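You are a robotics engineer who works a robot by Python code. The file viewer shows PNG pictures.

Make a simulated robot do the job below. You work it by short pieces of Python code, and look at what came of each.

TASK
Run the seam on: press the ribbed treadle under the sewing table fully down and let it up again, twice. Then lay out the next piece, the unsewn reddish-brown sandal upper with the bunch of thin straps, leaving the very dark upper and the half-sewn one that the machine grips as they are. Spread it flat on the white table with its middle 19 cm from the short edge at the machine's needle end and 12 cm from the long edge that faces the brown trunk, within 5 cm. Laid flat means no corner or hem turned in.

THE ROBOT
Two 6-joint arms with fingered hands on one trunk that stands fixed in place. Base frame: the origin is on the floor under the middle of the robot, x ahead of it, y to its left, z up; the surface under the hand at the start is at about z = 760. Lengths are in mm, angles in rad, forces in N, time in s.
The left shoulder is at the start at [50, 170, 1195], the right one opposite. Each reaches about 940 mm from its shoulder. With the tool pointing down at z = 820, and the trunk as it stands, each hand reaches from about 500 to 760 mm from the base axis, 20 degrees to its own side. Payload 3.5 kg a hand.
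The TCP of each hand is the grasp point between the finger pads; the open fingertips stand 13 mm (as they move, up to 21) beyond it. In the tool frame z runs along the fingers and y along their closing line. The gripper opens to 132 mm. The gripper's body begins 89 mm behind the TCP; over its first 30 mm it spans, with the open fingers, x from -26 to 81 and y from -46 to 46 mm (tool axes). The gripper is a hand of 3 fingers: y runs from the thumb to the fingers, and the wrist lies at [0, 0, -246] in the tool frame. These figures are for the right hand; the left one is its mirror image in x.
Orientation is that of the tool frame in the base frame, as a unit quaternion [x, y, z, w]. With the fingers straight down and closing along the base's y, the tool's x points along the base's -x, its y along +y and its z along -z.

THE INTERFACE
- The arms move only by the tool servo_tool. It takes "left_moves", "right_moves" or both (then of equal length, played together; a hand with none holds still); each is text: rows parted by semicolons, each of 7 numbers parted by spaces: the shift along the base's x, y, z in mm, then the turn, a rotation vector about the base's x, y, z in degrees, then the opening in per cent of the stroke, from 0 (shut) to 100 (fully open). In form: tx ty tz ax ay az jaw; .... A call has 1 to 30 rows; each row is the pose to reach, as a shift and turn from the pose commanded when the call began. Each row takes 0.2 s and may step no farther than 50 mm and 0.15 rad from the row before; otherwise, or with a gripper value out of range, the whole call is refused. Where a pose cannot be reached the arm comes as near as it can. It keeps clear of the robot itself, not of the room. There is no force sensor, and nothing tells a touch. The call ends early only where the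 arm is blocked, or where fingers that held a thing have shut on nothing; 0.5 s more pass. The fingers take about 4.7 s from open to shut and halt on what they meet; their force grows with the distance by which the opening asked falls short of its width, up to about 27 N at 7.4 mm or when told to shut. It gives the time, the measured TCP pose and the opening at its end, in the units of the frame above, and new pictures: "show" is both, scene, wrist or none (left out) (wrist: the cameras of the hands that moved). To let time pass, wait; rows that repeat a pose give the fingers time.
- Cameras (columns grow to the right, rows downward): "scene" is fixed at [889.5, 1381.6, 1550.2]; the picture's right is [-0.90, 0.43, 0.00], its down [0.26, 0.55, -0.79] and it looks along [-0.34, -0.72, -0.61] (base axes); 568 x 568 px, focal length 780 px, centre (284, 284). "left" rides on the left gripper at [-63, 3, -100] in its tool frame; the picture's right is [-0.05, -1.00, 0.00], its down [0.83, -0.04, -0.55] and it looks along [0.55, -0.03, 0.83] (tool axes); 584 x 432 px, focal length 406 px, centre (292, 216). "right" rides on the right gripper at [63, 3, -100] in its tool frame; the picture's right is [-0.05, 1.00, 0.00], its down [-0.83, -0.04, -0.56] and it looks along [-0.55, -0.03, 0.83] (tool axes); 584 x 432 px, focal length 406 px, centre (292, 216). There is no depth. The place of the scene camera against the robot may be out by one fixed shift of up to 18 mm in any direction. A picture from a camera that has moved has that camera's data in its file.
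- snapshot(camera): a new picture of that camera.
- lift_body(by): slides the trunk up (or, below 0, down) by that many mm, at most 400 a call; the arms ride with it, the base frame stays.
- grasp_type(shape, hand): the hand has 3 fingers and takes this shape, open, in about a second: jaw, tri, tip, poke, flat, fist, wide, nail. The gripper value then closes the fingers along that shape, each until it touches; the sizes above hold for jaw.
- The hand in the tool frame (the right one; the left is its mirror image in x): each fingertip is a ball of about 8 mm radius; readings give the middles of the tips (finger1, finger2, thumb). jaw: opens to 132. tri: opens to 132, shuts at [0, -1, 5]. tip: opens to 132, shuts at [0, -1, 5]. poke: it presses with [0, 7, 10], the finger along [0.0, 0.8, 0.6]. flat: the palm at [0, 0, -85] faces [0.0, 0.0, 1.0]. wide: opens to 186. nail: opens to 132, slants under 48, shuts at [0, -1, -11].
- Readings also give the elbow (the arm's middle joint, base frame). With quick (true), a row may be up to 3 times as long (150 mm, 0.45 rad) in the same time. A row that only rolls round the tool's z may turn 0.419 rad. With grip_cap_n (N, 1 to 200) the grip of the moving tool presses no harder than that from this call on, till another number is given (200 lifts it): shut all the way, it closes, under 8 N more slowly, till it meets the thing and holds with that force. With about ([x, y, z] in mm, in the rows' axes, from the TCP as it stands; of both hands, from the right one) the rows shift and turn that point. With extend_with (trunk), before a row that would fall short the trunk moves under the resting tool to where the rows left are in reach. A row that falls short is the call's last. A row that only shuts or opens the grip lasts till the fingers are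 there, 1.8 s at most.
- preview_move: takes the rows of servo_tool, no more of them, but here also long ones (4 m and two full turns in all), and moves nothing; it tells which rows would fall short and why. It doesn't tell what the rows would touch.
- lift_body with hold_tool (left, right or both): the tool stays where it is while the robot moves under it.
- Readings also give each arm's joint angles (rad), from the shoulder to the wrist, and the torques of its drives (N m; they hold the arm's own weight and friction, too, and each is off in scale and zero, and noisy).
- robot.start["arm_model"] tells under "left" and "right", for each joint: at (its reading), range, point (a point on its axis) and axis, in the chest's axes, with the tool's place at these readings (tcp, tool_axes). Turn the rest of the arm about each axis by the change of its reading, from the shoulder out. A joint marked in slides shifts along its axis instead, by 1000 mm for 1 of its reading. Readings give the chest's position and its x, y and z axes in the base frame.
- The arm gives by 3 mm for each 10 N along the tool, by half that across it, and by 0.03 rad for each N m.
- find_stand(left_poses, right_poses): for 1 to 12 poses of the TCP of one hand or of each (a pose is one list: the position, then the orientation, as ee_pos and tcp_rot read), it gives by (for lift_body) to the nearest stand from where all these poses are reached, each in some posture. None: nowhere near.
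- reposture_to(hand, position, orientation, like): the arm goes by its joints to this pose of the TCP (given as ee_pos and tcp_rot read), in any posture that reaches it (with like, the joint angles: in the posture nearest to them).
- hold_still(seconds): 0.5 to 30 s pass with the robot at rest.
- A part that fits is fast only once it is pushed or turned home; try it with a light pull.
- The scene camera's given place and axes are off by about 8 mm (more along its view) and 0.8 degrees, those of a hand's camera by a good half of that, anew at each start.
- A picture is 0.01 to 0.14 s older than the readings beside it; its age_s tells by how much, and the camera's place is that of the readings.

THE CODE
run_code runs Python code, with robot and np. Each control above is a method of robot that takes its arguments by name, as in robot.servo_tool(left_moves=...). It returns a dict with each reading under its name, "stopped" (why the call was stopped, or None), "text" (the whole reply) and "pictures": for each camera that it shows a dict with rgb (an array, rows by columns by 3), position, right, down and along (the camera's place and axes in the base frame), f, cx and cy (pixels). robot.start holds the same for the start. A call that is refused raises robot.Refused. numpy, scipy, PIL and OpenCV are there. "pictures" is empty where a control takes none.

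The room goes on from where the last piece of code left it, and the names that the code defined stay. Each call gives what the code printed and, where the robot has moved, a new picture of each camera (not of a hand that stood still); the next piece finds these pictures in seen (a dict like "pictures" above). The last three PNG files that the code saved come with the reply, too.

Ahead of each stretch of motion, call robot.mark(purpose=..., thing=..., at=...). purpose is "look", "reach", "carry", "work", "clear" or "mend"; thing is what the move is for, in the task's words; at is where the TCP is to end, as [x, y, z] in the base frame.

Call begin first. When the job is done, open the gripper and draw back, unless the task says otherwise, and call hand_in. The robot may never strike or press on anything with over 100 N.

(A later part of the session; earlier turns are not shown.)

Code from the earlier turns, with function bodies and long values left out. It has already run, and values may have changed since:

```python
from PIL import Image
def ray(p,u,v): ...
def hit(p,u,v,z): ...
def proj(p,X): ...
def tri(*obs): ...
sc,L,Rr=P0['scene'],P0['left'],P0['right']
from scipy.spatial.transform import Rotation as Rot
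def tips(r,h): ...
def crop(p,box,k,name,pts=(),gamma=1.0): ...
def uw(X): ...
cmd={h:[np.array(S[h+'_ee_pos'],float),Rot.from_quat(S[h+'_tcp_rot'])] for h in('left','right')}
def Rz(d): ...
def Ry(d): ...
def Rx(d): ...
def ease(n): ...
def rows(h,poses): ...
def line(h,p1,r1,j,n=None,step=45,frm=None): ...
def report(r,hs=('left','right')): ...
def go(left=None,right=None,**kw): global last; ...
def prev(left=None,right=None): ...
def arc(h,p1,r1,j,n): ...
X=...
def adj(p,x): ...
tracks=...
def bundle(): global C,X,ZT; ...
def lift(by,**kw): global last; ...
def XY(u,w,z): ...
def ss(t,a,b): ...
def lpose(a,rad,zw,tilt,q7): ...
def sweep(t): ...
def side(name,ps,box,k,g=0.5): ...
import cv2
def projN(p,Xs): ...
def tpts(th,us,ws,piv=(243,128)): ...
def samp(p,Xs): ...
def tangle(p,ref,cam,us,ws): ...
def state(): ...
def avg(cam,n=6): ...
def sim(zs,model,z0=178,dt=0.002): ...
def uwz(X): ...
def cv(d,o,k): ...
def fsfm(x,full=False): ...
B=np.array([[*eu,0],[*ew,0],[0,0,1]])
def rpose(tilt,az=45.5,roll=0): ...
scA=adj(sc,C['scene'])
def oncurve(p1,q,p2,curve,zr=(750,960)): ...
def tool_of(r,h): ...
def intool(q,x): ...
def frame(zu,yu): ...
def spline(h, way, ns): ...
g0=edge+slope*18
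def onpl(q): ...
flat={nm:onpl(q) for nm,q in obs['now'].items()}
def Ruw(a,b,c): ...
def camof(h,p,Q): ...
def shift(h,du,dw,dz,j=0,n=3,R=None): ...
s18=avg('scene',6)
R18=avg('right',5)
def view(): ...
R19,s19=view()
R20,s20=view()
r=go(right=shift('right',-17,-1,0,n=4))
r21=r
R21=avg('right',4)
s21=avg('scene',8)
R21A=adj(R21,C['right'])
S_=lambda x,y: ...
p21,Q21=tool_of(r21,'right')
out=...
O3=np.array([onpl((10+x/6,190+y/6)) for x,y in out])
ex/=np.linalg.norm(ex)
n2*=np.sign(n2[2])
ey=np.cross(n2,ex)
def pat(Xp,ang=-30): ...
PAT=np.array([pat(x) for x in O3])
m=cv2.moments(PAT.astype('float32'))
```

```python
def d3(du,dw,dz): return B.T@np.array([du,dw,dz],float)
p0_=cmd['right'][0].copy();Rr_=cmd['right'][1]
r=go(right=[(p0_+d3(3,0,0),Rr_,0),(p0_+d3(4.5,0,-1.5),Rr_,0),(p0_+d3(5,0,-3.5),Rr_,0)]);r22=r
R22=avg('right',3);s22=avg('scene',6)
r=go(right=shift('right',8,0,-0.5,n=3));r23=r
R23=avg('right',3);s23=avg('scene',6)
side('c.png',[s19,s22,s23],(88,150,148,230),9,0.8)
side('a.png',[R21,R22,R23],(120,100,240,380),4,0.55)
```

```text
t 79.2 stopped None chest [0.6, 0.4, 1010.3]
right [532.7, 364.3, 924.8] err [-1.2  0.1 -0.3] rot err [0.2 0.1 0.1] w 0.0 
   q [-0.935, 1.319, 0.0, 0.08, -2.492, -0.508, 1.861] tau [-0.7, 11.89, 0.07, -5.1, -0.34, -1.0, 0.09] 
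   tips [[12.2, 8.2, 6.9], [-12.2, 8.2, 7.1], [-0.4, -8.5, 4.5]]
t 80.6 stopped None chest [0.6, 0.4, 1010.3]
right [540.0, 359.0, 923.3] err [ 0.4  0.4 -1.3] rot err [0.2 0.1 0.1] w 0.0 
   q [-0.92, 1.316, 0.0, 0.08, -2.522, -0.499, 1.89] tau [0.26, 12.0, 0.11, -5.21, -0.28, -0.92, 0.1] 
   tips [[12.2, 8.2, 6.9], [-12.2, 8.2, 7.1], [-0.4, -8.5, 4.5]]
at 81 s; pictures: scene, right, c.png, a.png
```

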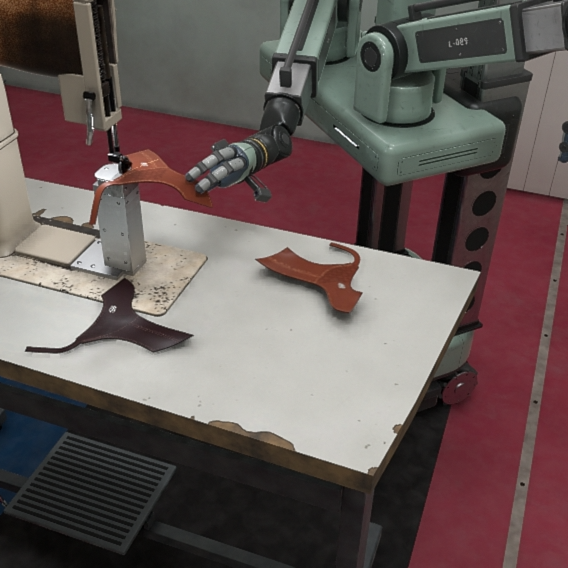

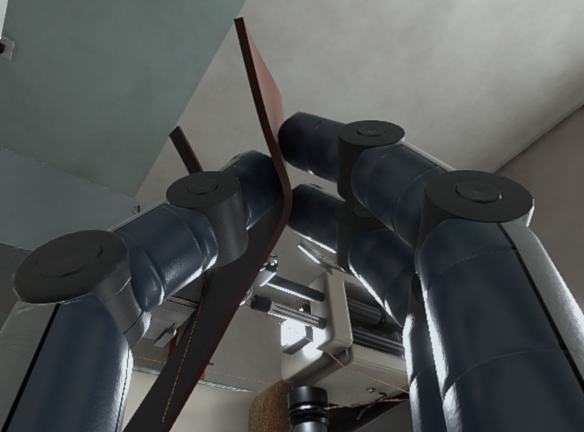

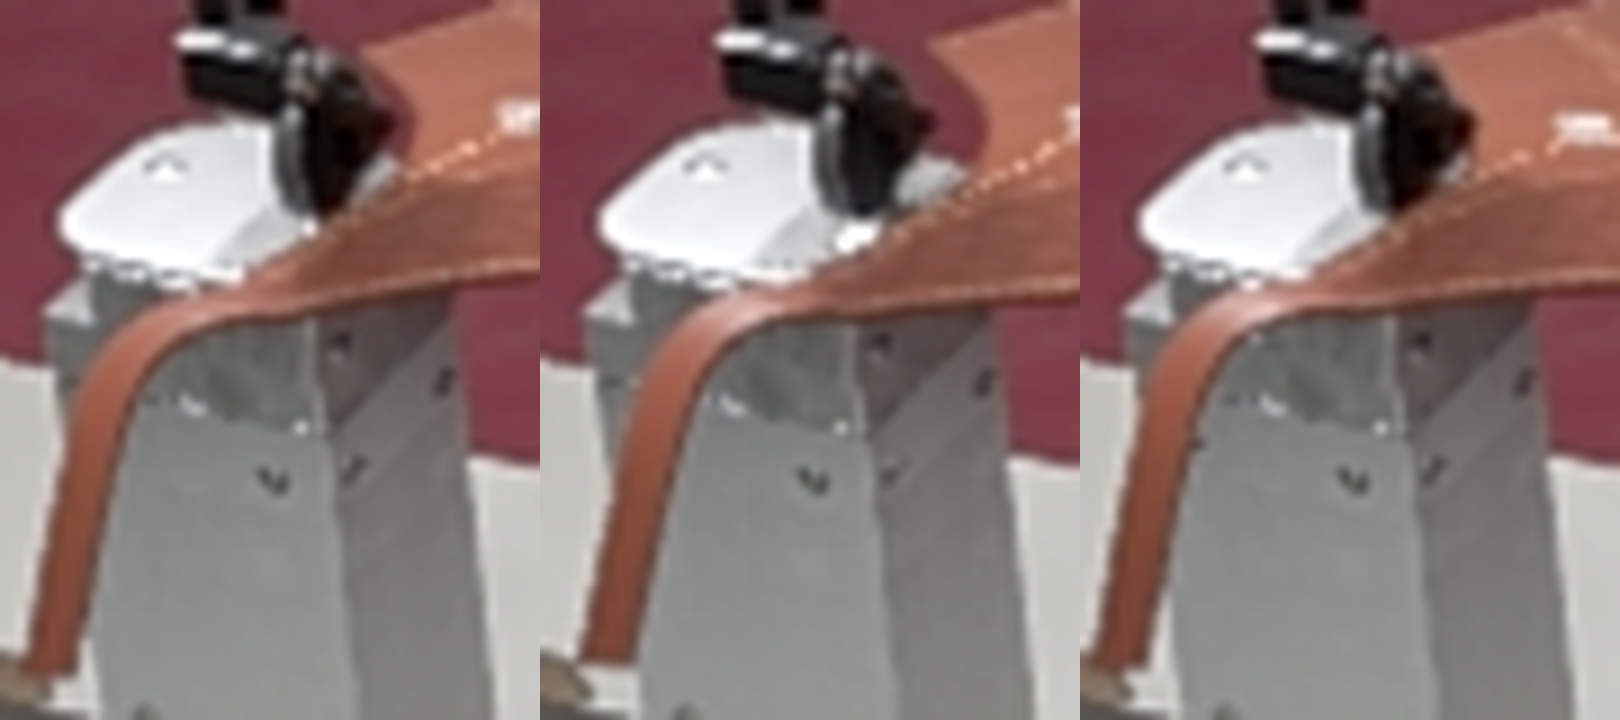

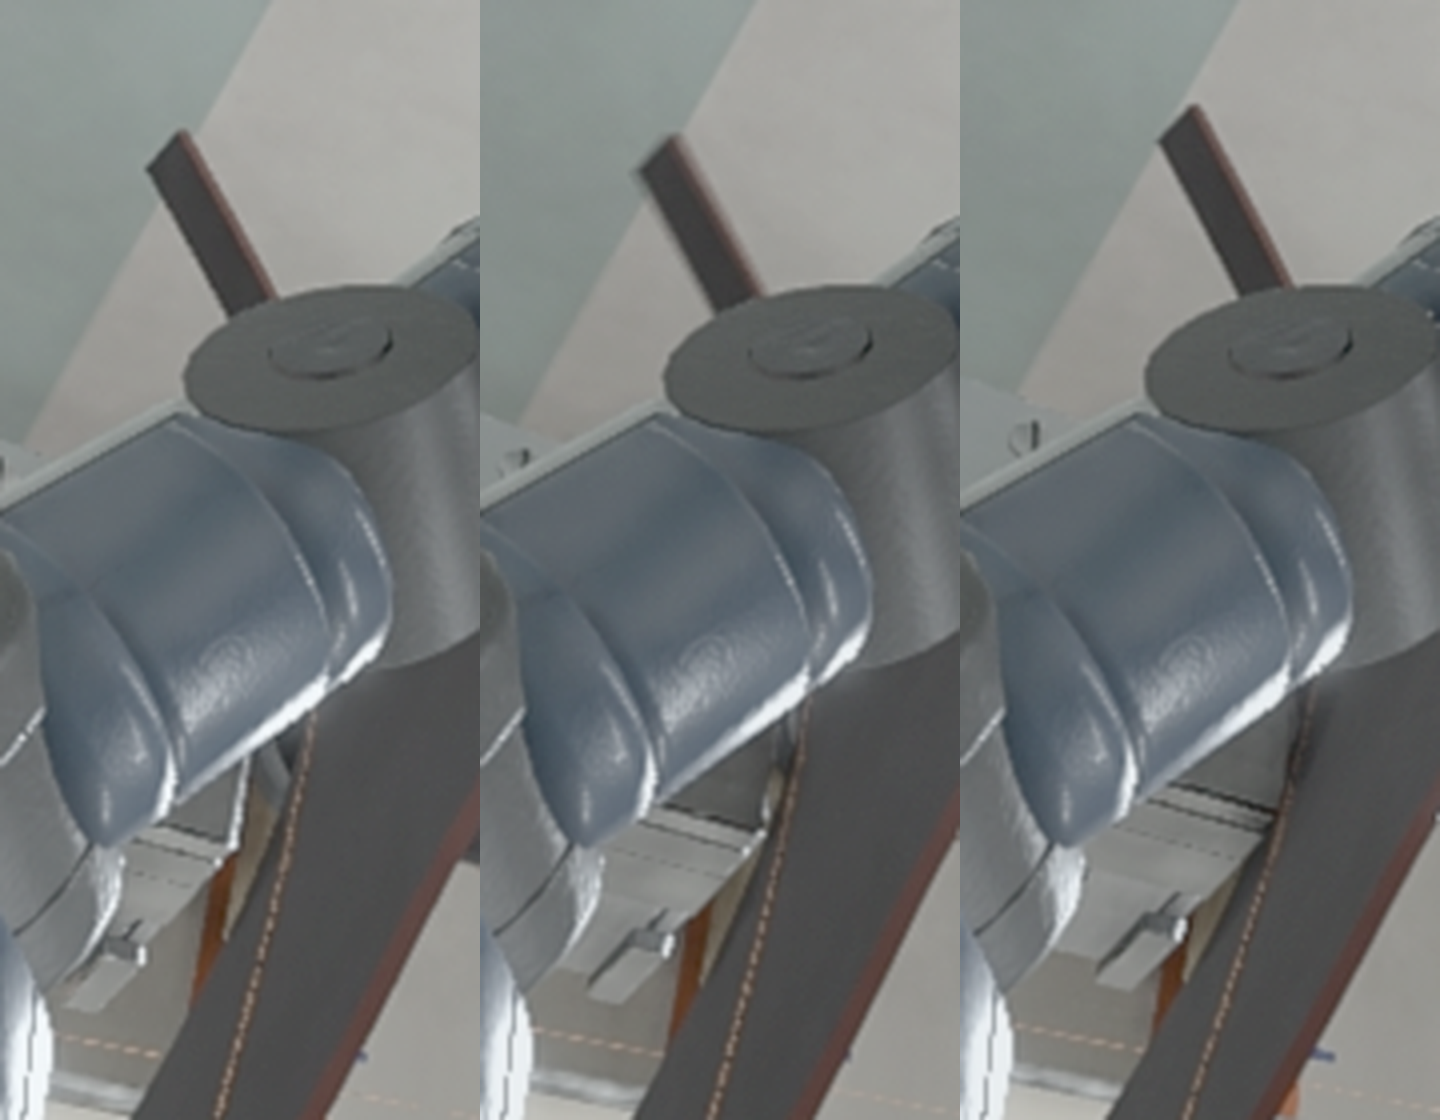

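```python
r=go(right=shift('right',6,0,0,n=3));r24=r
R24=avg('right',3);s24=avg('scene',6)
side('c.png',[s20,s23,s24],(88,150,148,230),9,0.8)
side('a.png',[R20,R23,R24],(120,100,240,380),4,0.55)
```

```text
t 81.7 stopped None chest [0.5, 0.4, 1010.3]
right [543.5, 355.4, 925.4] err [-0.3  1.   0.8] rot err [0.1 0.1 0.2] w 0.0 
   q [-0.906, 1.318, 0.0, 0.079, -2.545, -0.492, 1.909] tau [1.58, 11.55, 0.22, -5.09, -0.08, -1.18, 0.13] 
   tips [[12.2, 8.2, 6.9], [-12.2, 8.2, 7.1], [-0.4, -8.5, 4.5]]
at 83 s; pictures: scene, right, c.png, a.png
```

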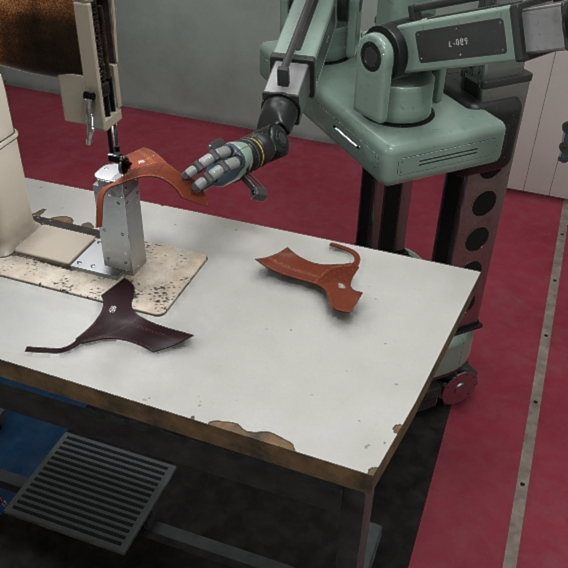

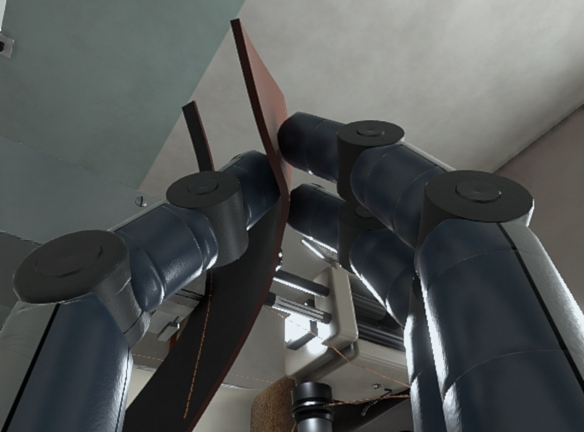

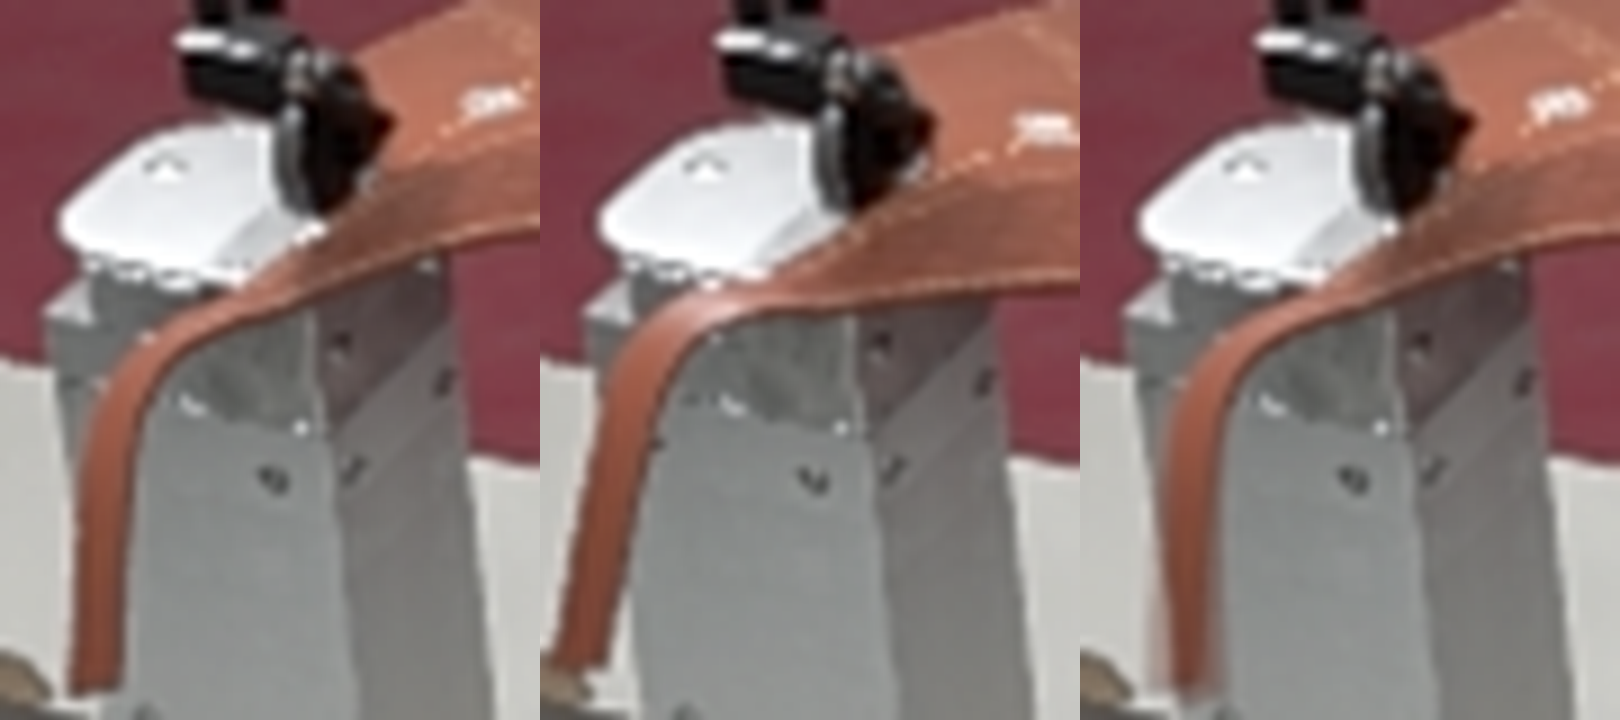

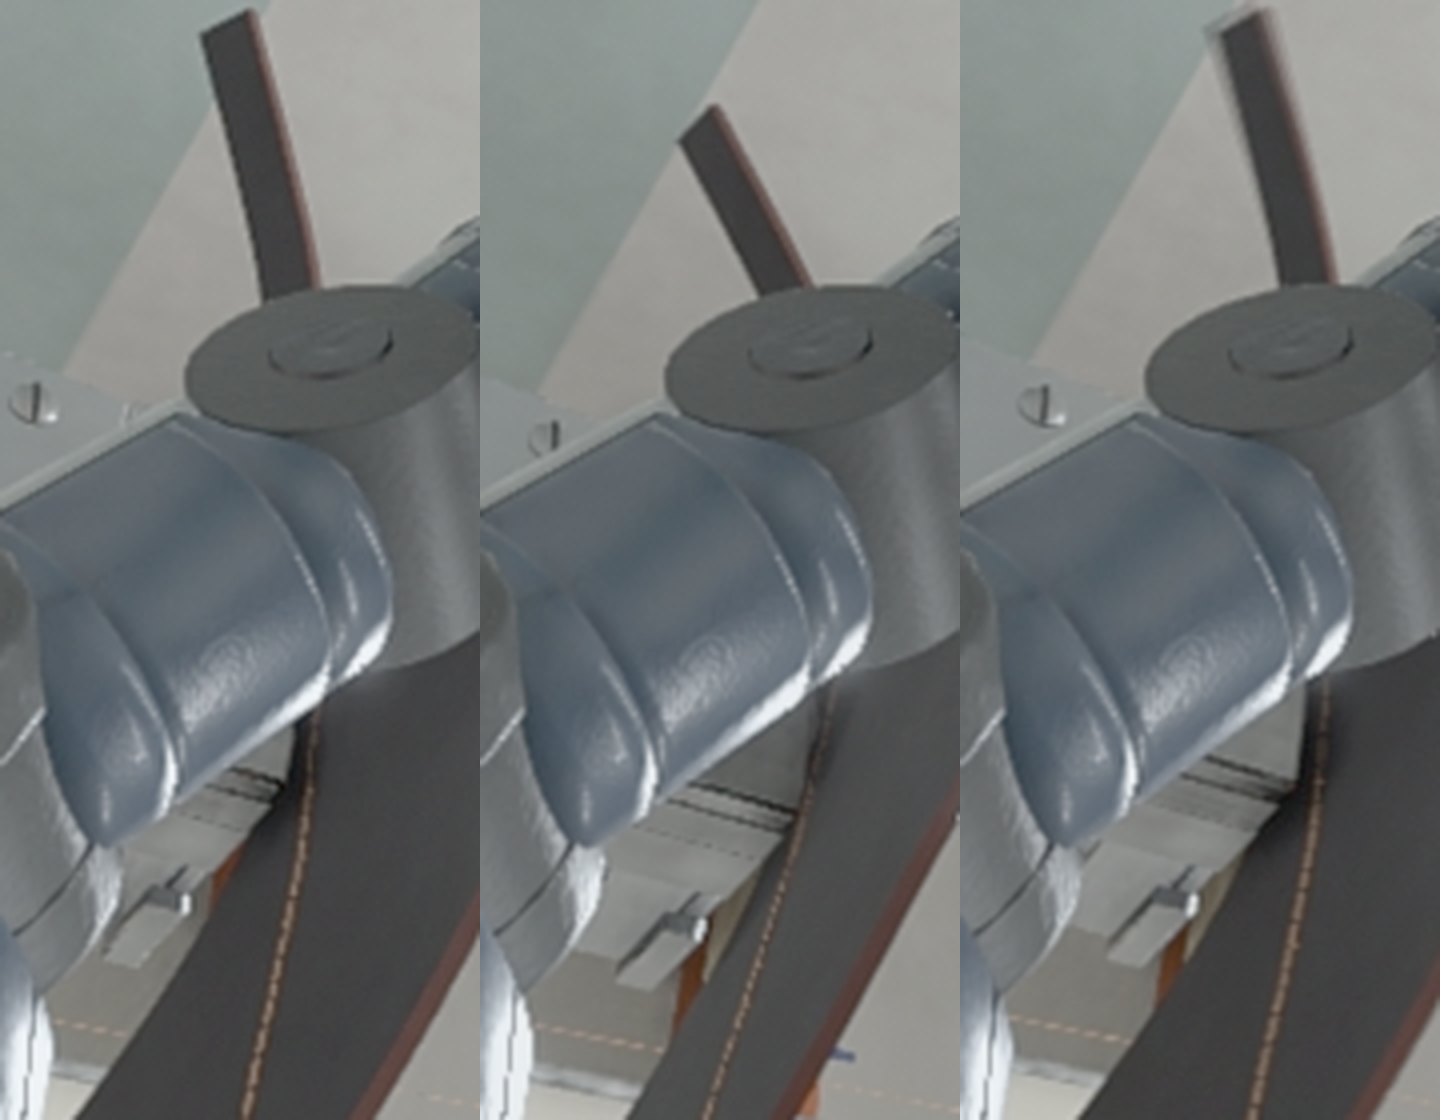

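```python
cmd['left']=list(tool_of(last,'left'))
def lframe(az,pitch,roll=0):
    a,p=np.radians([az,pitch]);return frame((np.cos(a)*np.cos(p),np.sin(a)*np.cos(p),-np.sin(p)),(0,0,1))*Rz(roll)
Rv=lframe(-19,12);Pv=XY(425,268,950)
cv_=camof('left',Pv,Rv);print(uwz(cv_['position']),[proj(cv_,XY(*q)) for q in [(543,200,942),(535,177,940),(535,224,940),(545,300,915)]],'wrist',uwz(Pv-Rv.apply([0,0,246])))
rv=(Rv*cmd['left'][1].inv()).as_rotvec();print(np.degrees(np.linalg.norm(rv)))
def wpath(h,p1,r1,j,n,bulge=0):
    # wrist goes in polar coordinates round the shoulder
    p0,r0=cmd[h];sh=np.array([50,170 if h=='left' else -170.])
    W0=p0-r0.apply([0,0,246]);W1=np.array(p1)-r1.apply([0,0,246])
    a0,a1=[np.arctan2(*(W[:2]-sh)[::-1]) for W in(W0,W1)];l0,l1=[np.linalg.norm(W[:2]-sh) for W in(W0,W1)]
    rv=(r1*r0.inv()).as_rotvec();out=[]
    for s in ease(n):
        a=a0+(a1-a0)*s;l=l0+(l1-l0)*s;R=Rot.from_rotvec(rv*s)*r0
        W=np.array([sh[0]+l*np.cos(a),sh[1]+l*np.sin(a),0]);p=W+R.apply([0,0,246]);p[2]=p0[2]+(p1[2]-p0[2])*s+bulge*np.sin(np.pi*s)
        out.append((p,R,j))
    return out
Lp=wpath('left',Pv,Rv,75,20)
for p,R,j in Lp[::2]: print(uwz(p),uwz(p-R.apply([0,0,246])),'cam',uwz(p+R.apply([-90,0,-105])))
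print('right cam',uwz(cmd['right'][0]+cmd['right'][1].apply([90,0,-105])))
prev(Lp)
```

```text
[312.5 240.  973.7] [array([256.1,  27.6]), array([260.2, -26.1]), array([263.9,  74.6]), array([307.1, 207.7])] wrist [ 197.4  346.3 1001.2]
171.07522469971425
[-137.2  -56.5  944. ] [-144.3  -66.5 1189.7] cam [ -89.5   13.4 1053.3]
[-112.8    7.8  944.4] [-138.5  -30.5 1186.1] cam [ -61.8   54.6 1064.2]
[-70.4  84.9 945. ] [-126.1   16.5 1174.7] cam [ -22.1  100.  1073.7]
[ -7.4 163.1 945.7] [-104.2   72.1 1152.8] cam [  28.1  141.6 1077.6]
[ 72.5 229.2 946.5] [ -70.8  131.8 1121.1] cam [  83.8  173.  1072.3]
[160.3 273.2 947.3] [ -26.2  190.4 1084.7] cam [ 138.8  192.2 1057.3]
[244.5 293.  948.1] [  26.7  243.  1050.8] cam [ 188.2  202.  1035.6]
[316.5 293.9 948.8] [  82.8  285.9 1025.2] cam [ 229.7  207.  1012.3]
[372.  284.7 949.4] [ 135.8  317.7 1009.7] cam [263.2 210.7 992. ]
[411.  273.  949.8] [ 180.   339.  1002.6] cam [288.7 214.5 977.1]
right cam [363.7  79.  854.2]
every row is in reach
left fingertips at the last pose, as now bent (base frame): [[598.0, 427.0, 1005.0], [619.0, 438.0, 1005.0], [597.0, 454.0, 892.0]]
at 83 s; pictures: scene
```

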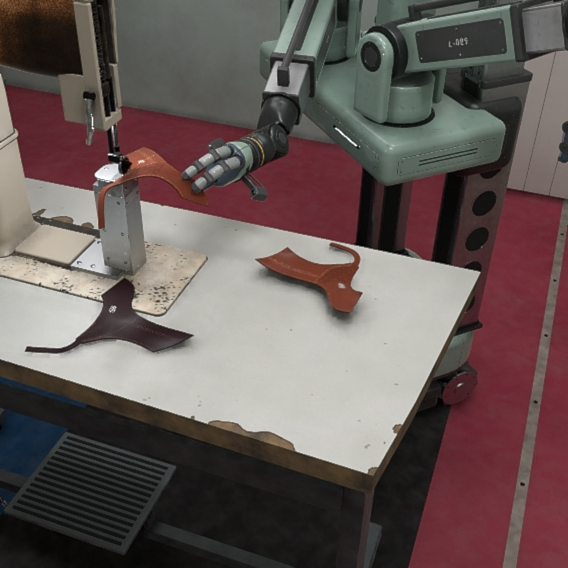

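```python
Rv=lframe(3,14,180);Pv=XY(445,292,950)
cv_=camof('left',Pv,Rv);print(uwz(cv_['position']),[proj(cv_,XY(*q)) for q in [(543,200,942),(535,177,940),(535,224,940),(545,300,915)]],'wrist',uwz(Pv-Rv.apply([0,0,246])))
print(np.degrees((Rv*cmd['left'][1].inv()).magnitude()))
Lp=wpath('left',Pv,Rv,85,23)
for p,R,j in Lp[::3]: print(uwz(p),uwz(p-R.apply([0,0,246])),'cam',uwz(p+R.apply([-90,0,-105])))
Rp=shift('right',-5,0,0,n=3);Rp+=[Rp[-1]]*20
pv=robot.preview_move(left_moves=rows('left',Lp),right_moves=rows('right',Rp))['text'];print(pv)
if 'every row' in pv:
    robot.mark(purpose='look',thing='nip under the roller foot, for the half-sewn upper',at=[float(x) for x in Pv])
    r=go(Lp,Rp);r25=r
    L25=avg('left',5);s25=avg('scene',4);R25=avg('right',2)
    q=proj(adj(L25,C['left']),XY(543,200,942)).astype(int);print(q)
    crop(L25,(q[0]-60,q[1]-70,q[0]+70,q[1]+70),8,'a.png',(),0.7)
```

```text
[344.  349.7 971.3] [array([307.9, 259.8]), array([299.1, 295.9]), array([305. , 233.3]), array([272.7,  87.7])] wrist [ 206.6  279.4 1009.5]
81.73293868514942
[-134.1  -72.6  943.9] [-143.1  -69.2 1189.8] cam [ -93.     6.8 1049.4]
[-88.7 -34.9 944.6] [-129.5  -25.  1187. ] cam [ -65.3   49.5 1051.6]
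[-19.6  18.4 945.4] [-102.7   34.2 1176.4] cam [ -20.7  108.  1050.7]
[ 70.9  82.5 946.4] [ -58.9  100.8 1154.5] cam [  41.5  176.  1043.9]
[174.1 149.1 947.4] [   1.2  164.9 1121.7] cam [ 117.1  243.8 1030.5]
[276.5 208.9 948.4] [  70.7  217.4 1082.9] cam [ 196.8  301.9 1012.7]
[364.7 255.  949.2] [ 138.5  253.8 1045.8] cam [269.3 344.4 994.2]
[429.4 285.2 949.9] [ 192.9  275.1 1016.7] cam [324.8 370.8 979.2]
left hand would fall short: row 2, 3, 4, 5, 6, 7, 8, 9, 10, 11, 12, 13, 14, 15, 16, 17, 18, 19, 20, 21, 22, 23 (row 2: joint 5 at its end (1 is at the shoulder); short by 4.0 mm and 0.017 rad; another posture of the arm reaches the last pose; with extend_with the robot looks for a place from which the rows are in reach)
left fingertips at the last pose, as now bent (base frame): [[633.0, 465.0, 894.0], [617.0, 447.0, 894.0], [646.0, 438.0, 1006.0]]
right fingertips at the last pose, as now bent (base frame): [[538.0, 373.0, 924.0], [548.0, 356.0, 939.0], [549.0, 357.0, 919.0]]
at 83 s; pictures: scene
```

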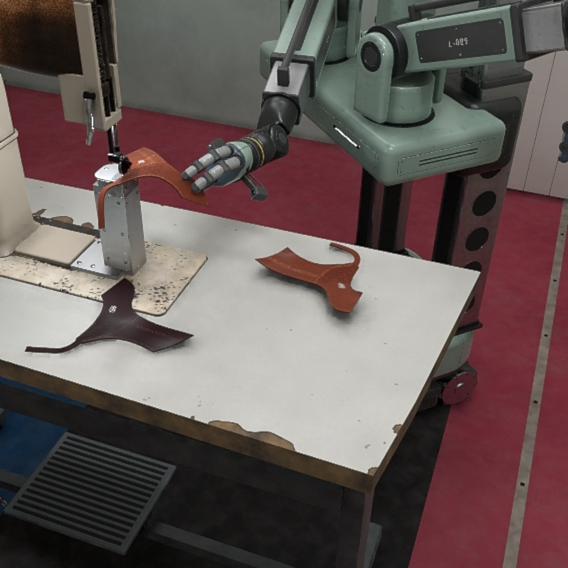

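```python
def wpath(h,p1,r1,j,n,bulge=0):
    p0,r0=cmd[h];sh=np.array([50,170 if h=='left' else -170.])
    W0=p0-r0.apply([0,0,246]);W1=np.array(p1)-r1.apply([0,0,246])
    a0,a1=[np.degrees(np.arctan2(*(W[:2]-sh)[::-1])) for W in(W0,W1)];l0,l1=[np.linalg.norm(W[:2]-sh) for W in(W0,W1)]
    q0=Rz(-a0)*r0;rv=(Rz(-a1)*r1*q0.inv()).as_rotvec();out=[]
    for s in ease(n):
        a=a0+(a1-a0)*s;l=l0+(l1-l0)*s;R=Rz(a)*Rot.from_rotvec(rv*s)*q0
        W=np.array([sh[0]+l*np.cos(np.radians(a)),sh[1]+l*np.sin(np.radians(a)),0]);p=W+R.apply([0,0,246]);p[2]=p0[2]+(p1[2]-p0[2])*s+bulge*np.sin(np.pi*s)
        out.append((p,R,j))
    return out
def ok(left=None,right=None):
    a={}
    if left: a['left_moves']=rows('left',left)
    if right: a['right_moves']=rows('right',right)
    t=robot.preview_move(**a)['text'];print(t.split('\n')[0]);return 'every row' in t
Rv=lframe(-3,14,180);Pv=XY(450,285,950)
Lp=wpath('left',Pv,Rv,85,24)
for p,R,j in Lp[::3]: print(uwz(p),uwz(p-R.apply([0,0,246])),'cam',uwz(p+R.apply([-90,0,-105])))
Rp=shift('right',-5,0,0,n=3);Rp+=[Rp[-1]]*21
if ok(Lp,Rp):
    robot.mark(purpose='look',thing='nip under the roller foot, for the half-sewn upper',at=[float(x) for x in Pv])
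    r=go(Lp,Rp);r25=r
    L25=avg('left',5);s25=avg('scene',4);R25=avg('right',2)
    q=proj(adj(L25,C['left']),XY(543,200,942)).astype(int);print(q)
    LB=(q[0]-60,q[1]-70,q[0]+70,q[1]+70)
    crop(L25,LB,8,'a.png',(),0.7)
```

```text
[-134.3  -69.4  943.9] [-143.5  -69.4 1189.8] cam [ -92.8    8.3 1050.5]
[-90.2 -21.4 944.5] [-131.8  -26.2 1186.9] cam [ -65.1   55.2 1056.9]
[-24.   39.5 945.3] [-108.3   31.8 1176.3] cam [ -22.   116.1 1060.4]
[ 62.2 104.7 946.2] [ -68.7   98.3 1154.5] cam [  37.1  183.7 1057. ]
[160.3 165.2 947.2] [ -12.7  164.  1122.1] cam [ 108.9  248.8 1044.7]
[259.1 214.8 948.2] [  54.5  220.2 1084.7] cam [ 186.6  303.9 1025.3]
[347.4 251.2 949. ] [ 123.1  261.4 1049.5] cam [ 261.   344.3 1003.6]
[416.8 275.  949.7] [ 182.   287.3 1022.1] cam [322.5 370.  984.8]
left hand would fall short: row 3, 4, 5, 6, 7, 8, 9, 10, 11, 12, 13, 14, 15, 16, 17, 18, 19, 20, 21, 22, 23, 24 (row 3: joint 5 at its end (1 is at the shoulder); short by 12.0 mm and 0.035 rad; another posture of the arm reaches the last pose; with extend_with the robot looks for a place from which the rows are in reach)
at 83 s; pictures: scene
```

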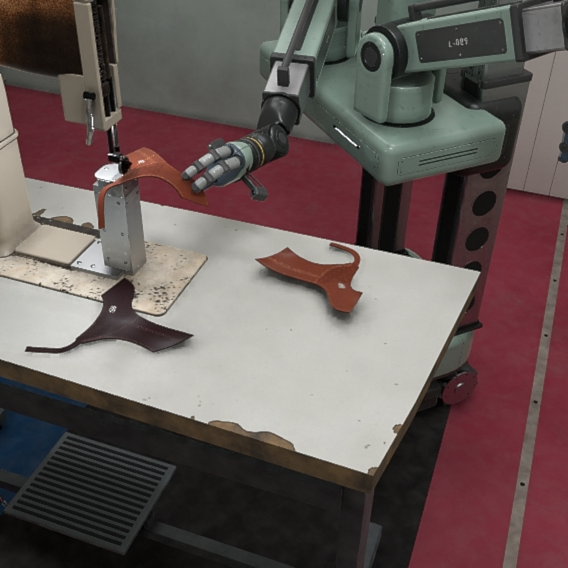

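```python
K_=Ry(90)
def ik(h,p,R):
    sh=np.array([50,170 if h=='left' else -170.,last['chest position'][2]-1.4]);d=np.array(p)-R.apply([0,0,246])-sh
    a=np.degrees(np.arctan2(d[1],d[0]));l=np.linalg.norm(d);e=np.degrees(np.arcsin(d[2]/l))
    return np.r_[a,e,l,((Rz(a)*Ry(-e)).inv()*R*K_.inv()).as_euler('XYX',degrees=True)]
def fk(h,q):
    sh=np.array([50,170 if h=='left' else -170.,last['chest position'][2]-1.4]);A=Rz(q[0])*Ry(-q[1]);R=A*Rot.from_euler('XYX',q[3:],degrees=True)*K_
    return sh+A.apply([q[2],0,0])+R.apply([0,0,246]),R
def jpath(h,p1,r1,j,n,bulge=0):
    q0=ik(h,*cmd[h]);q1=ik(h,p1,r1);print(q0,q1);out=[]
    for s in ease(n):
        p,R=fk(h,q0+(q1-q0)*s);out.append((p+[0,0,bulge*np.sin(np.pi*s)**2],R,j))
    return out
q0=ik('left',*cmd['left']);q1=ik('left',Pv,Rv)
def jpath(h,p1,r1,j,n,bulge=0):
    q0=ik(h,*cmd[h]);q1=ik(h,p1,r1);q1[5]=q0[5]+(q1[5]-q0[5]+180)%360-180;print(q0,q1);out=[]
    for s in ease(n):
        p,R=fk(h,q0+(q1-q0)*s);out.append((p+[0,0,bulge*np.sin(np.pi*s)**2],R,j))
    return out
Lp=jpath('left',Pv,Rv,85,22,20)
for p,R,j in Lp[::3]: print(uwz(p),uwz(p-R.apply([0,0,246])),'cam',uwz(p+R.apply([-90,0,-105])))
Rp=shift('right',-5,0,0,n=3);Rp+=[Rp[-1]]*19
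if ok(Lp,Rp):
    robot.mark(purpose='look',thing='nip under the roller foot, for the half-sewn upper',at=[float(x) for x in Pv])
    r=go(Lp,Rp);r25=r
    L25=avg('left',5);s25=avg('scene',4);R25=avg('right',2)
    q=proj(adj(L25,C['left']),XY(543,200,942)).astype(int);print(q)
    LB=(q[0]-60,q[1]-70,q[0]+70,q[1]+70)
    crop(L25,LB,8,'a.png',(),0.7)
```

```text
[103.1  22.3 477.2   0.2 112.7  88.3] [ 46.9   0.1 614.3 -76.   94.3   1. ]
[-137.9  -63.5  941. ] [-143.8  -68.  1186.9] cam [ -94.6   12.  1048.4]
[-103.     8.8  933.5] [-132.   -18.  1176.3] cam [ -71.2   74.6 1051. ]
[-36.5  97.3 932.5] [-104.9   49.5 1163.9] cam [ -27.   153.4 1058.5]
[ 62.7 181.  937. ] [ -57.2  124.8 1144.3] cam [  39.7  233.9 1062.6]
[180.7 241.6 939.5] [  10.   194.5 1110.3] cam [ 123.4  301.7 1050.1]
[295.4 273.8 940.2] [  86.9  247.7 1068.1] cam [ 212.8  348.  1022.6]
[388.1 284.5 943.9] [ 158.6  280.9 1032.3] cam [293.7 371.9 994.6]
[449.9 284.9 950. ] [ 211.6  297.4 1009.5] cam [352.9 380.1 975.4]
every row is in reach
t 87.8 stopped None chest [0.8, 0.4, 1010.3]
left [629.2, 441.7, 950.1] err [-1.4 -1.1  0.1] rot err [0.3 0.2 0.1] w 111.4 
   q [0.819, 1.573, 0.0, 0.192, 1.319, -1.642, 1.555] tau [0.65, 10.29, -0.71, -0.32, 1.18, -0.04, -0.03] 
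   tips [[-12.5, 64.5, 4.8], [12.0, 65.0, 6.5], [-0.3, -65.4, 4.5]]
right [540.4, 359.0, 923.7] err [ 0.1  1.1 -0.9] rot err [0.1 0.1 0.2] w 0.0 
   q [-0.916, 1.318, 0.0, 0.08, -2.527, -0.497, 1.894] tau [0.55, 12.12, 0.22, -5.82, -0.12, -1.07, 0.07] 
   tips [[12.2, 8.2, 6.9], [-12.2, 8.2, 7.1], [0.0, -6.6, 5.1]]
[313 226]
at 88 s; pictures: scene, right, left, a.png
```

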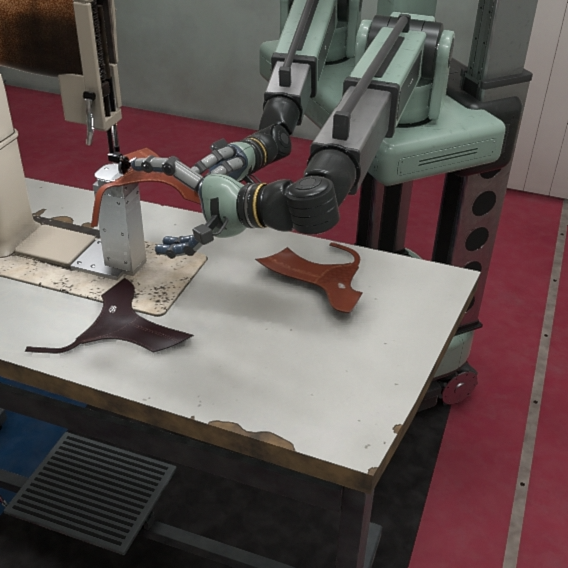

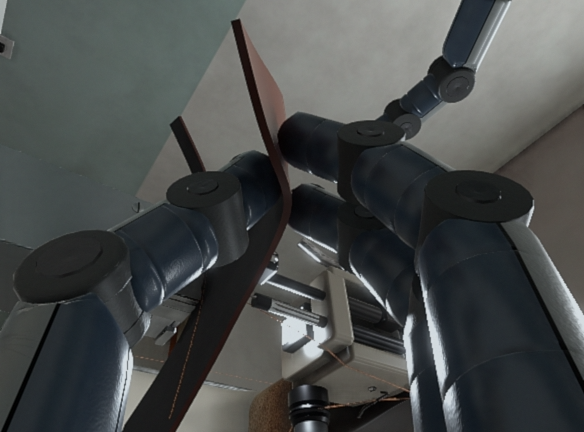

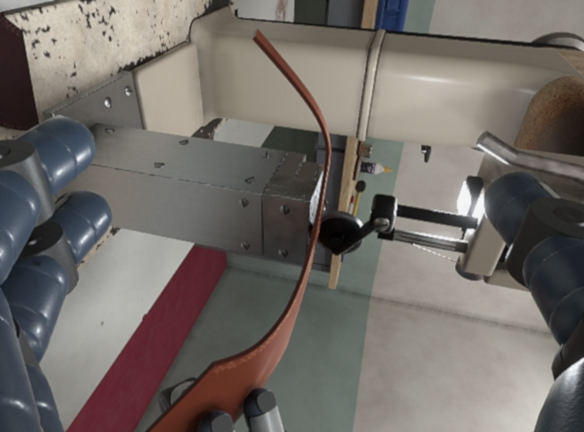

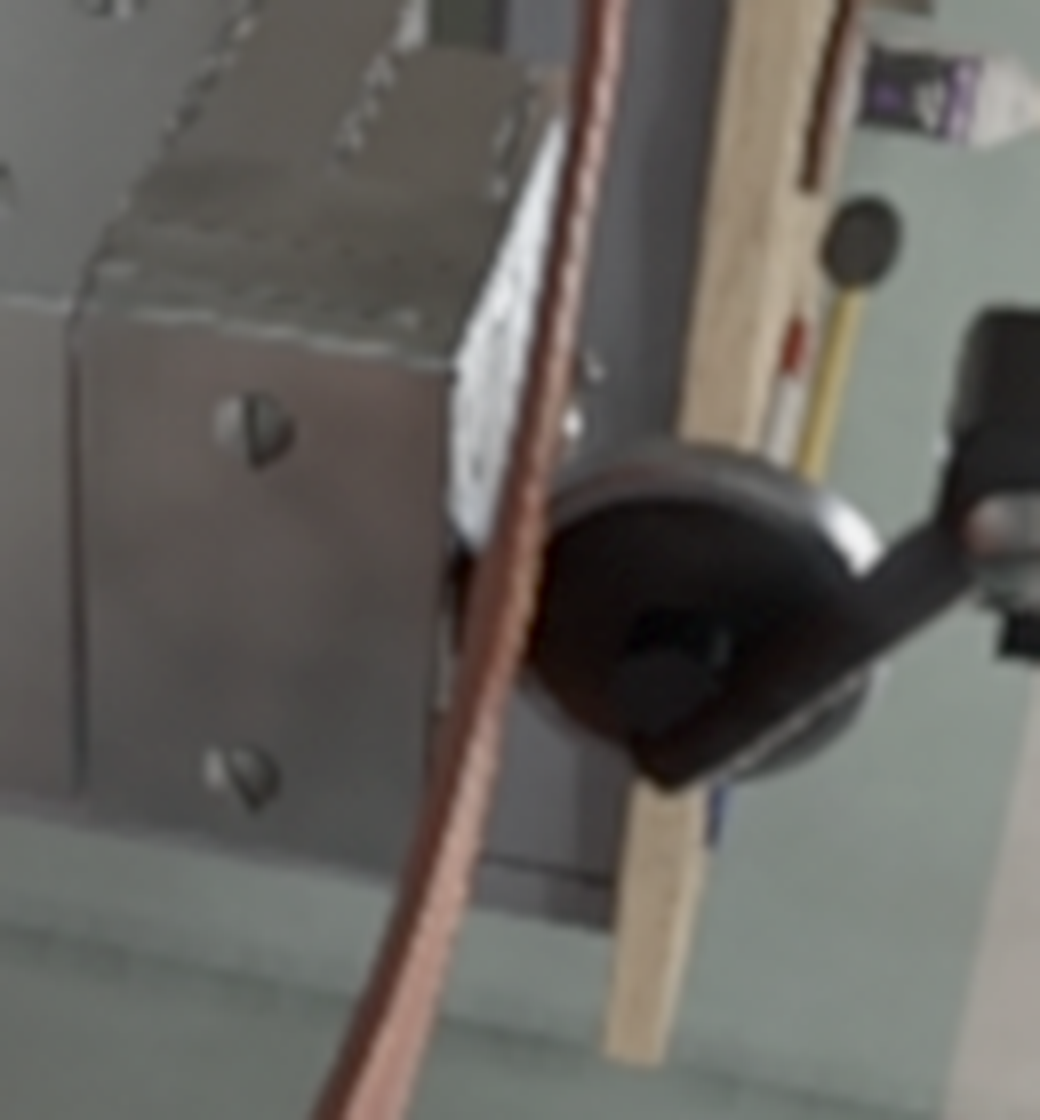

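```python
def about(h,c,a,b,g,du=0,dw=0,dz=0,j=0,n=3):
    p0,r0=cmd[h];c=XY(*c);out=[]
    for s in ease(n):
        Q=Ruw(a*s,b*s,g*s);out.append((c+Q.apply(p0-c)+d3(du,dw,dz)*s,Q*r0,j))
    return out
hist=[]
def look():
    Lx=avg('left',4);Rx_=avg('right',2);sx=avg('scene',4);hist.append((Lx,Rx_,sx))
    ims=[]
    for hh in hist[-2:]:
        crop(hh[0],(285,150,375,300),9,'a.png',(),0.65);ims.append(np.rot90(np.array(Image.open('a.png'))))
    Image.fromarray(np.vstack([i[150:] for i in ims])).save('a.png')
    side('b.png',[h_[1] for h_ in hist[-3:]],(120,90,240,380),3,0.55)
    side('c.png',[h_[2] for h_ in hist[-3:]],(88,145,158,230),7,0.8)
hist.append((L25,R25,s25))
robot.mark(purpose='mend',thing='half-sewn upper, back under the roller foot',at=[float(x) for x in cmd['right'][0]+d3(10,0,2)])
Rp=about('right',(540,185,942),-8,0,0,-1,0,0.5,n=4)
if ok(right=Rp): r=go(right=Rp);look()
```

```text
every row is in reach
t 89.2 stopped None chest [0.8, 0.4, 1010.3]
right [538.7, 355.6, 928.0] err [ 0.7 -1.5 -0.5] rot err [-0.  -0.   0.1] w 0.0 
   q [-0.918, 1.389, 0.0, 0.066, -2.185, -0.349, 1.534] tau [-0.06, 12.5, 0.05, -4.07, -0.15, -0.76, 0.02] 
   tips [[12.2, 8.2, 6.9], [-12.2, 8.2, 7.1], [-0.3, -7.9, 5.3]]
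at 90 s; pictures: scene, right, a.png, b.png, c.png
```

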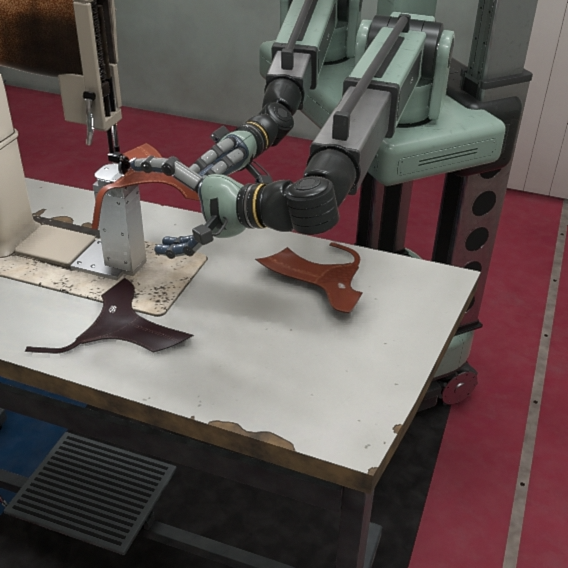

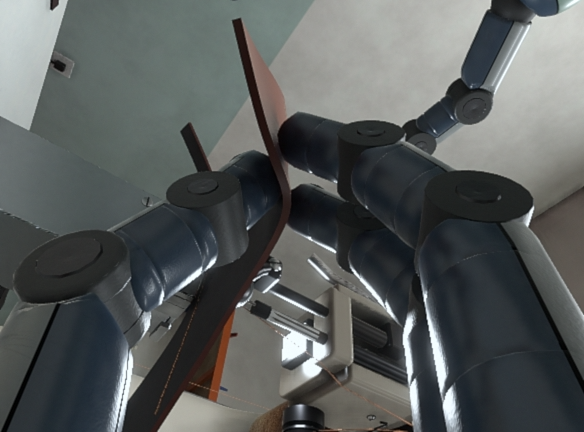

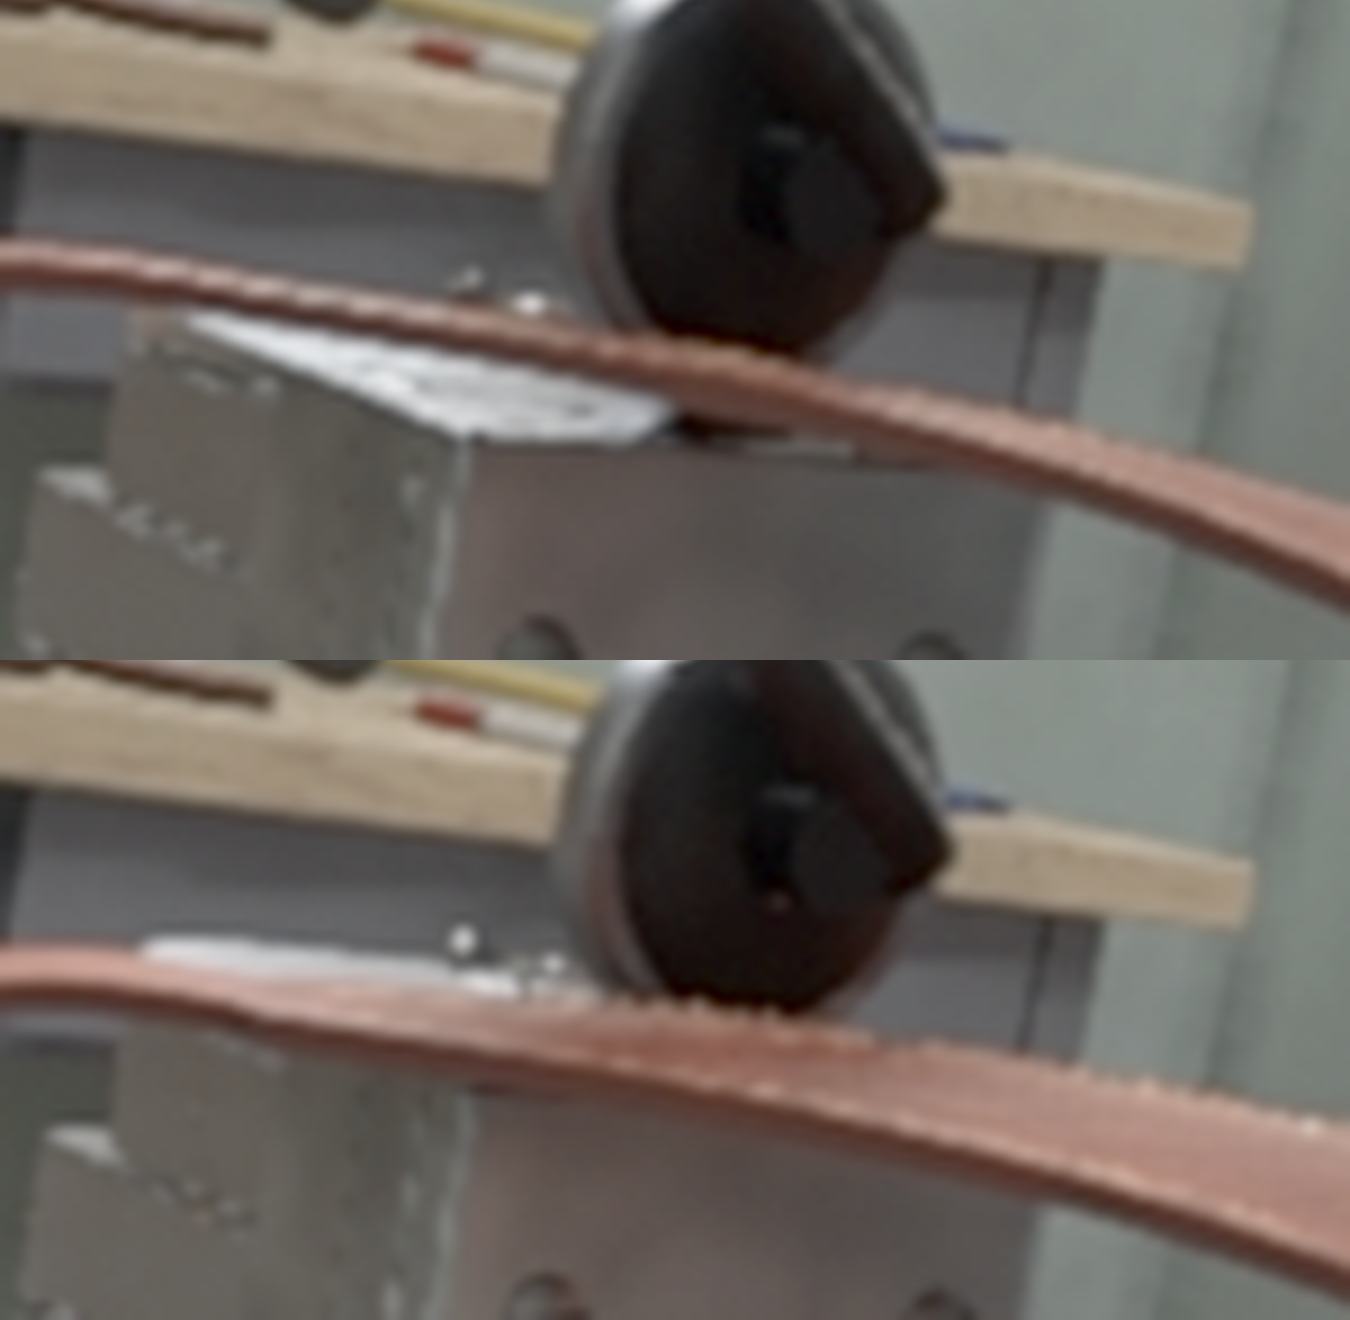

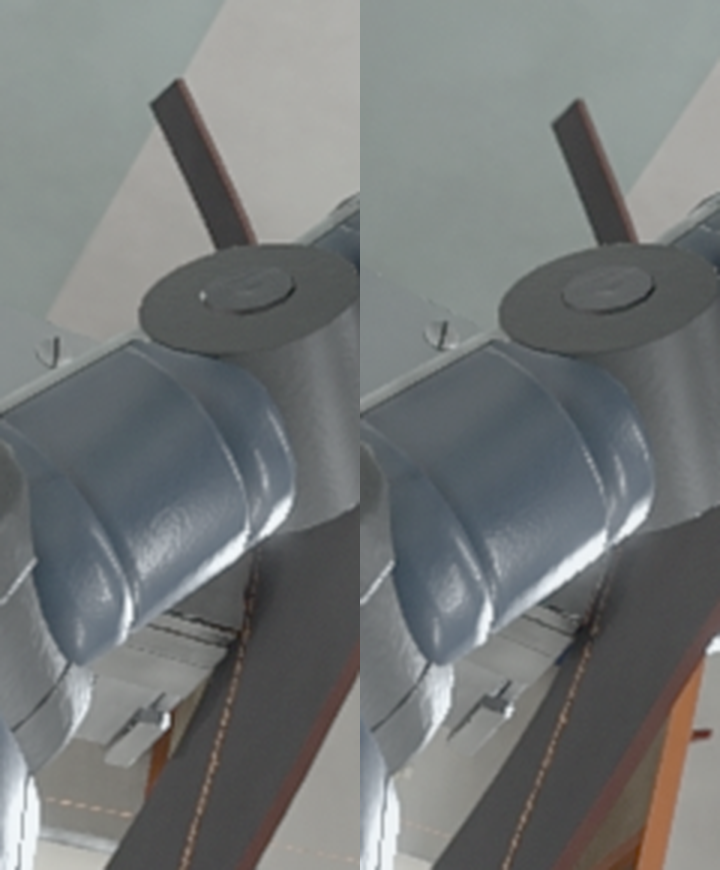

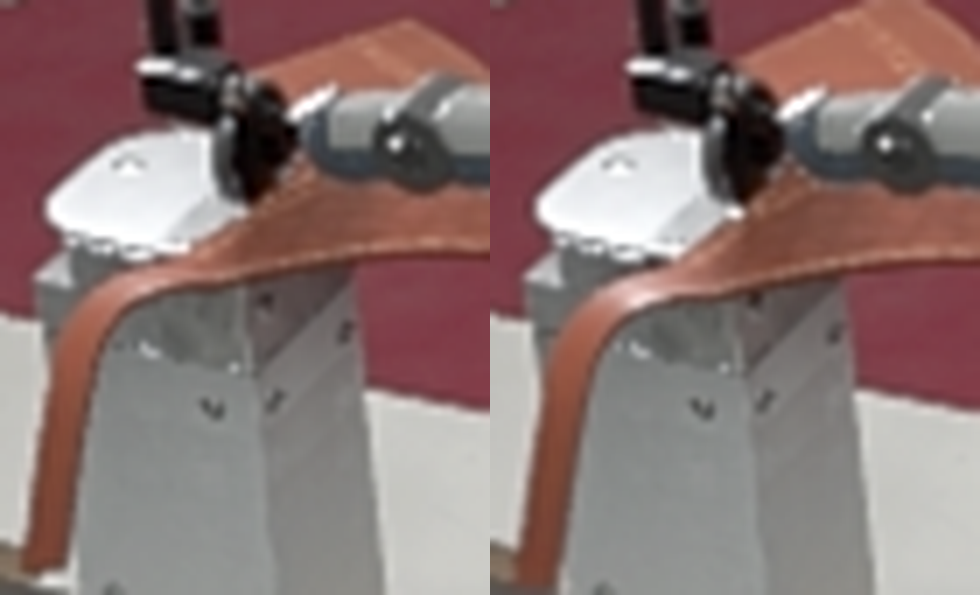

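```python
Lx,Rx_,sx=hist[-1]
tracks['pFL'].append(('left',L25,253+455/8,156+360/8));tracks['sc2'].append(('left',L25,253+254/8,156+428/8));tracks['sc1'].append(('left',L25,253+243/8,156+775/8))
import io,contextlib
with contextlib.redirect_stdout(io.StringIO()): bundle()
print(C,uwz(X['pFL']),uwz(X['pNL']));scA=adj(sc,C['scene'])
crop(Lx,(0,0,584,432),2,'a.png',(),0.7)
def gripnow(): return cmd['right'][0]+cmd['right'][1].apply([0,0,6])
print('grip',uwz(gripnow()))
t_=tri((scA,88+(535-490)/7,145+592/7),(adj(Rx_,C['right']),189.3,127.3));print('tip',uwz(t_[0]),t_[1])
Rflat=cmd['right'][1]
def GP(u,w,z,a=0,b=0,g=0):
    R=Ruw(a,b,g)*Rflat;return (XY(u,w,z)-R.apply([0,0,6]),R,0)
```

```text
{'scene': array([12.8,  4.6, 19.4,  0.5,  0.4, -1.1]), 'left': array([-1.1,  2. ,  2.4, -0.2, -0. , -0. ]), 'right': array([ 3.6,  4.7,  1.7, -0. , -0. ,  0.2])} [534.6 224.2 939.8] [534.4 176.7 940.3]
grip [444.9 164.8 928.7]
tip [540.4 303.6 904.6] [0.8, 0.8]
at 90 s; pictures: a.png
```

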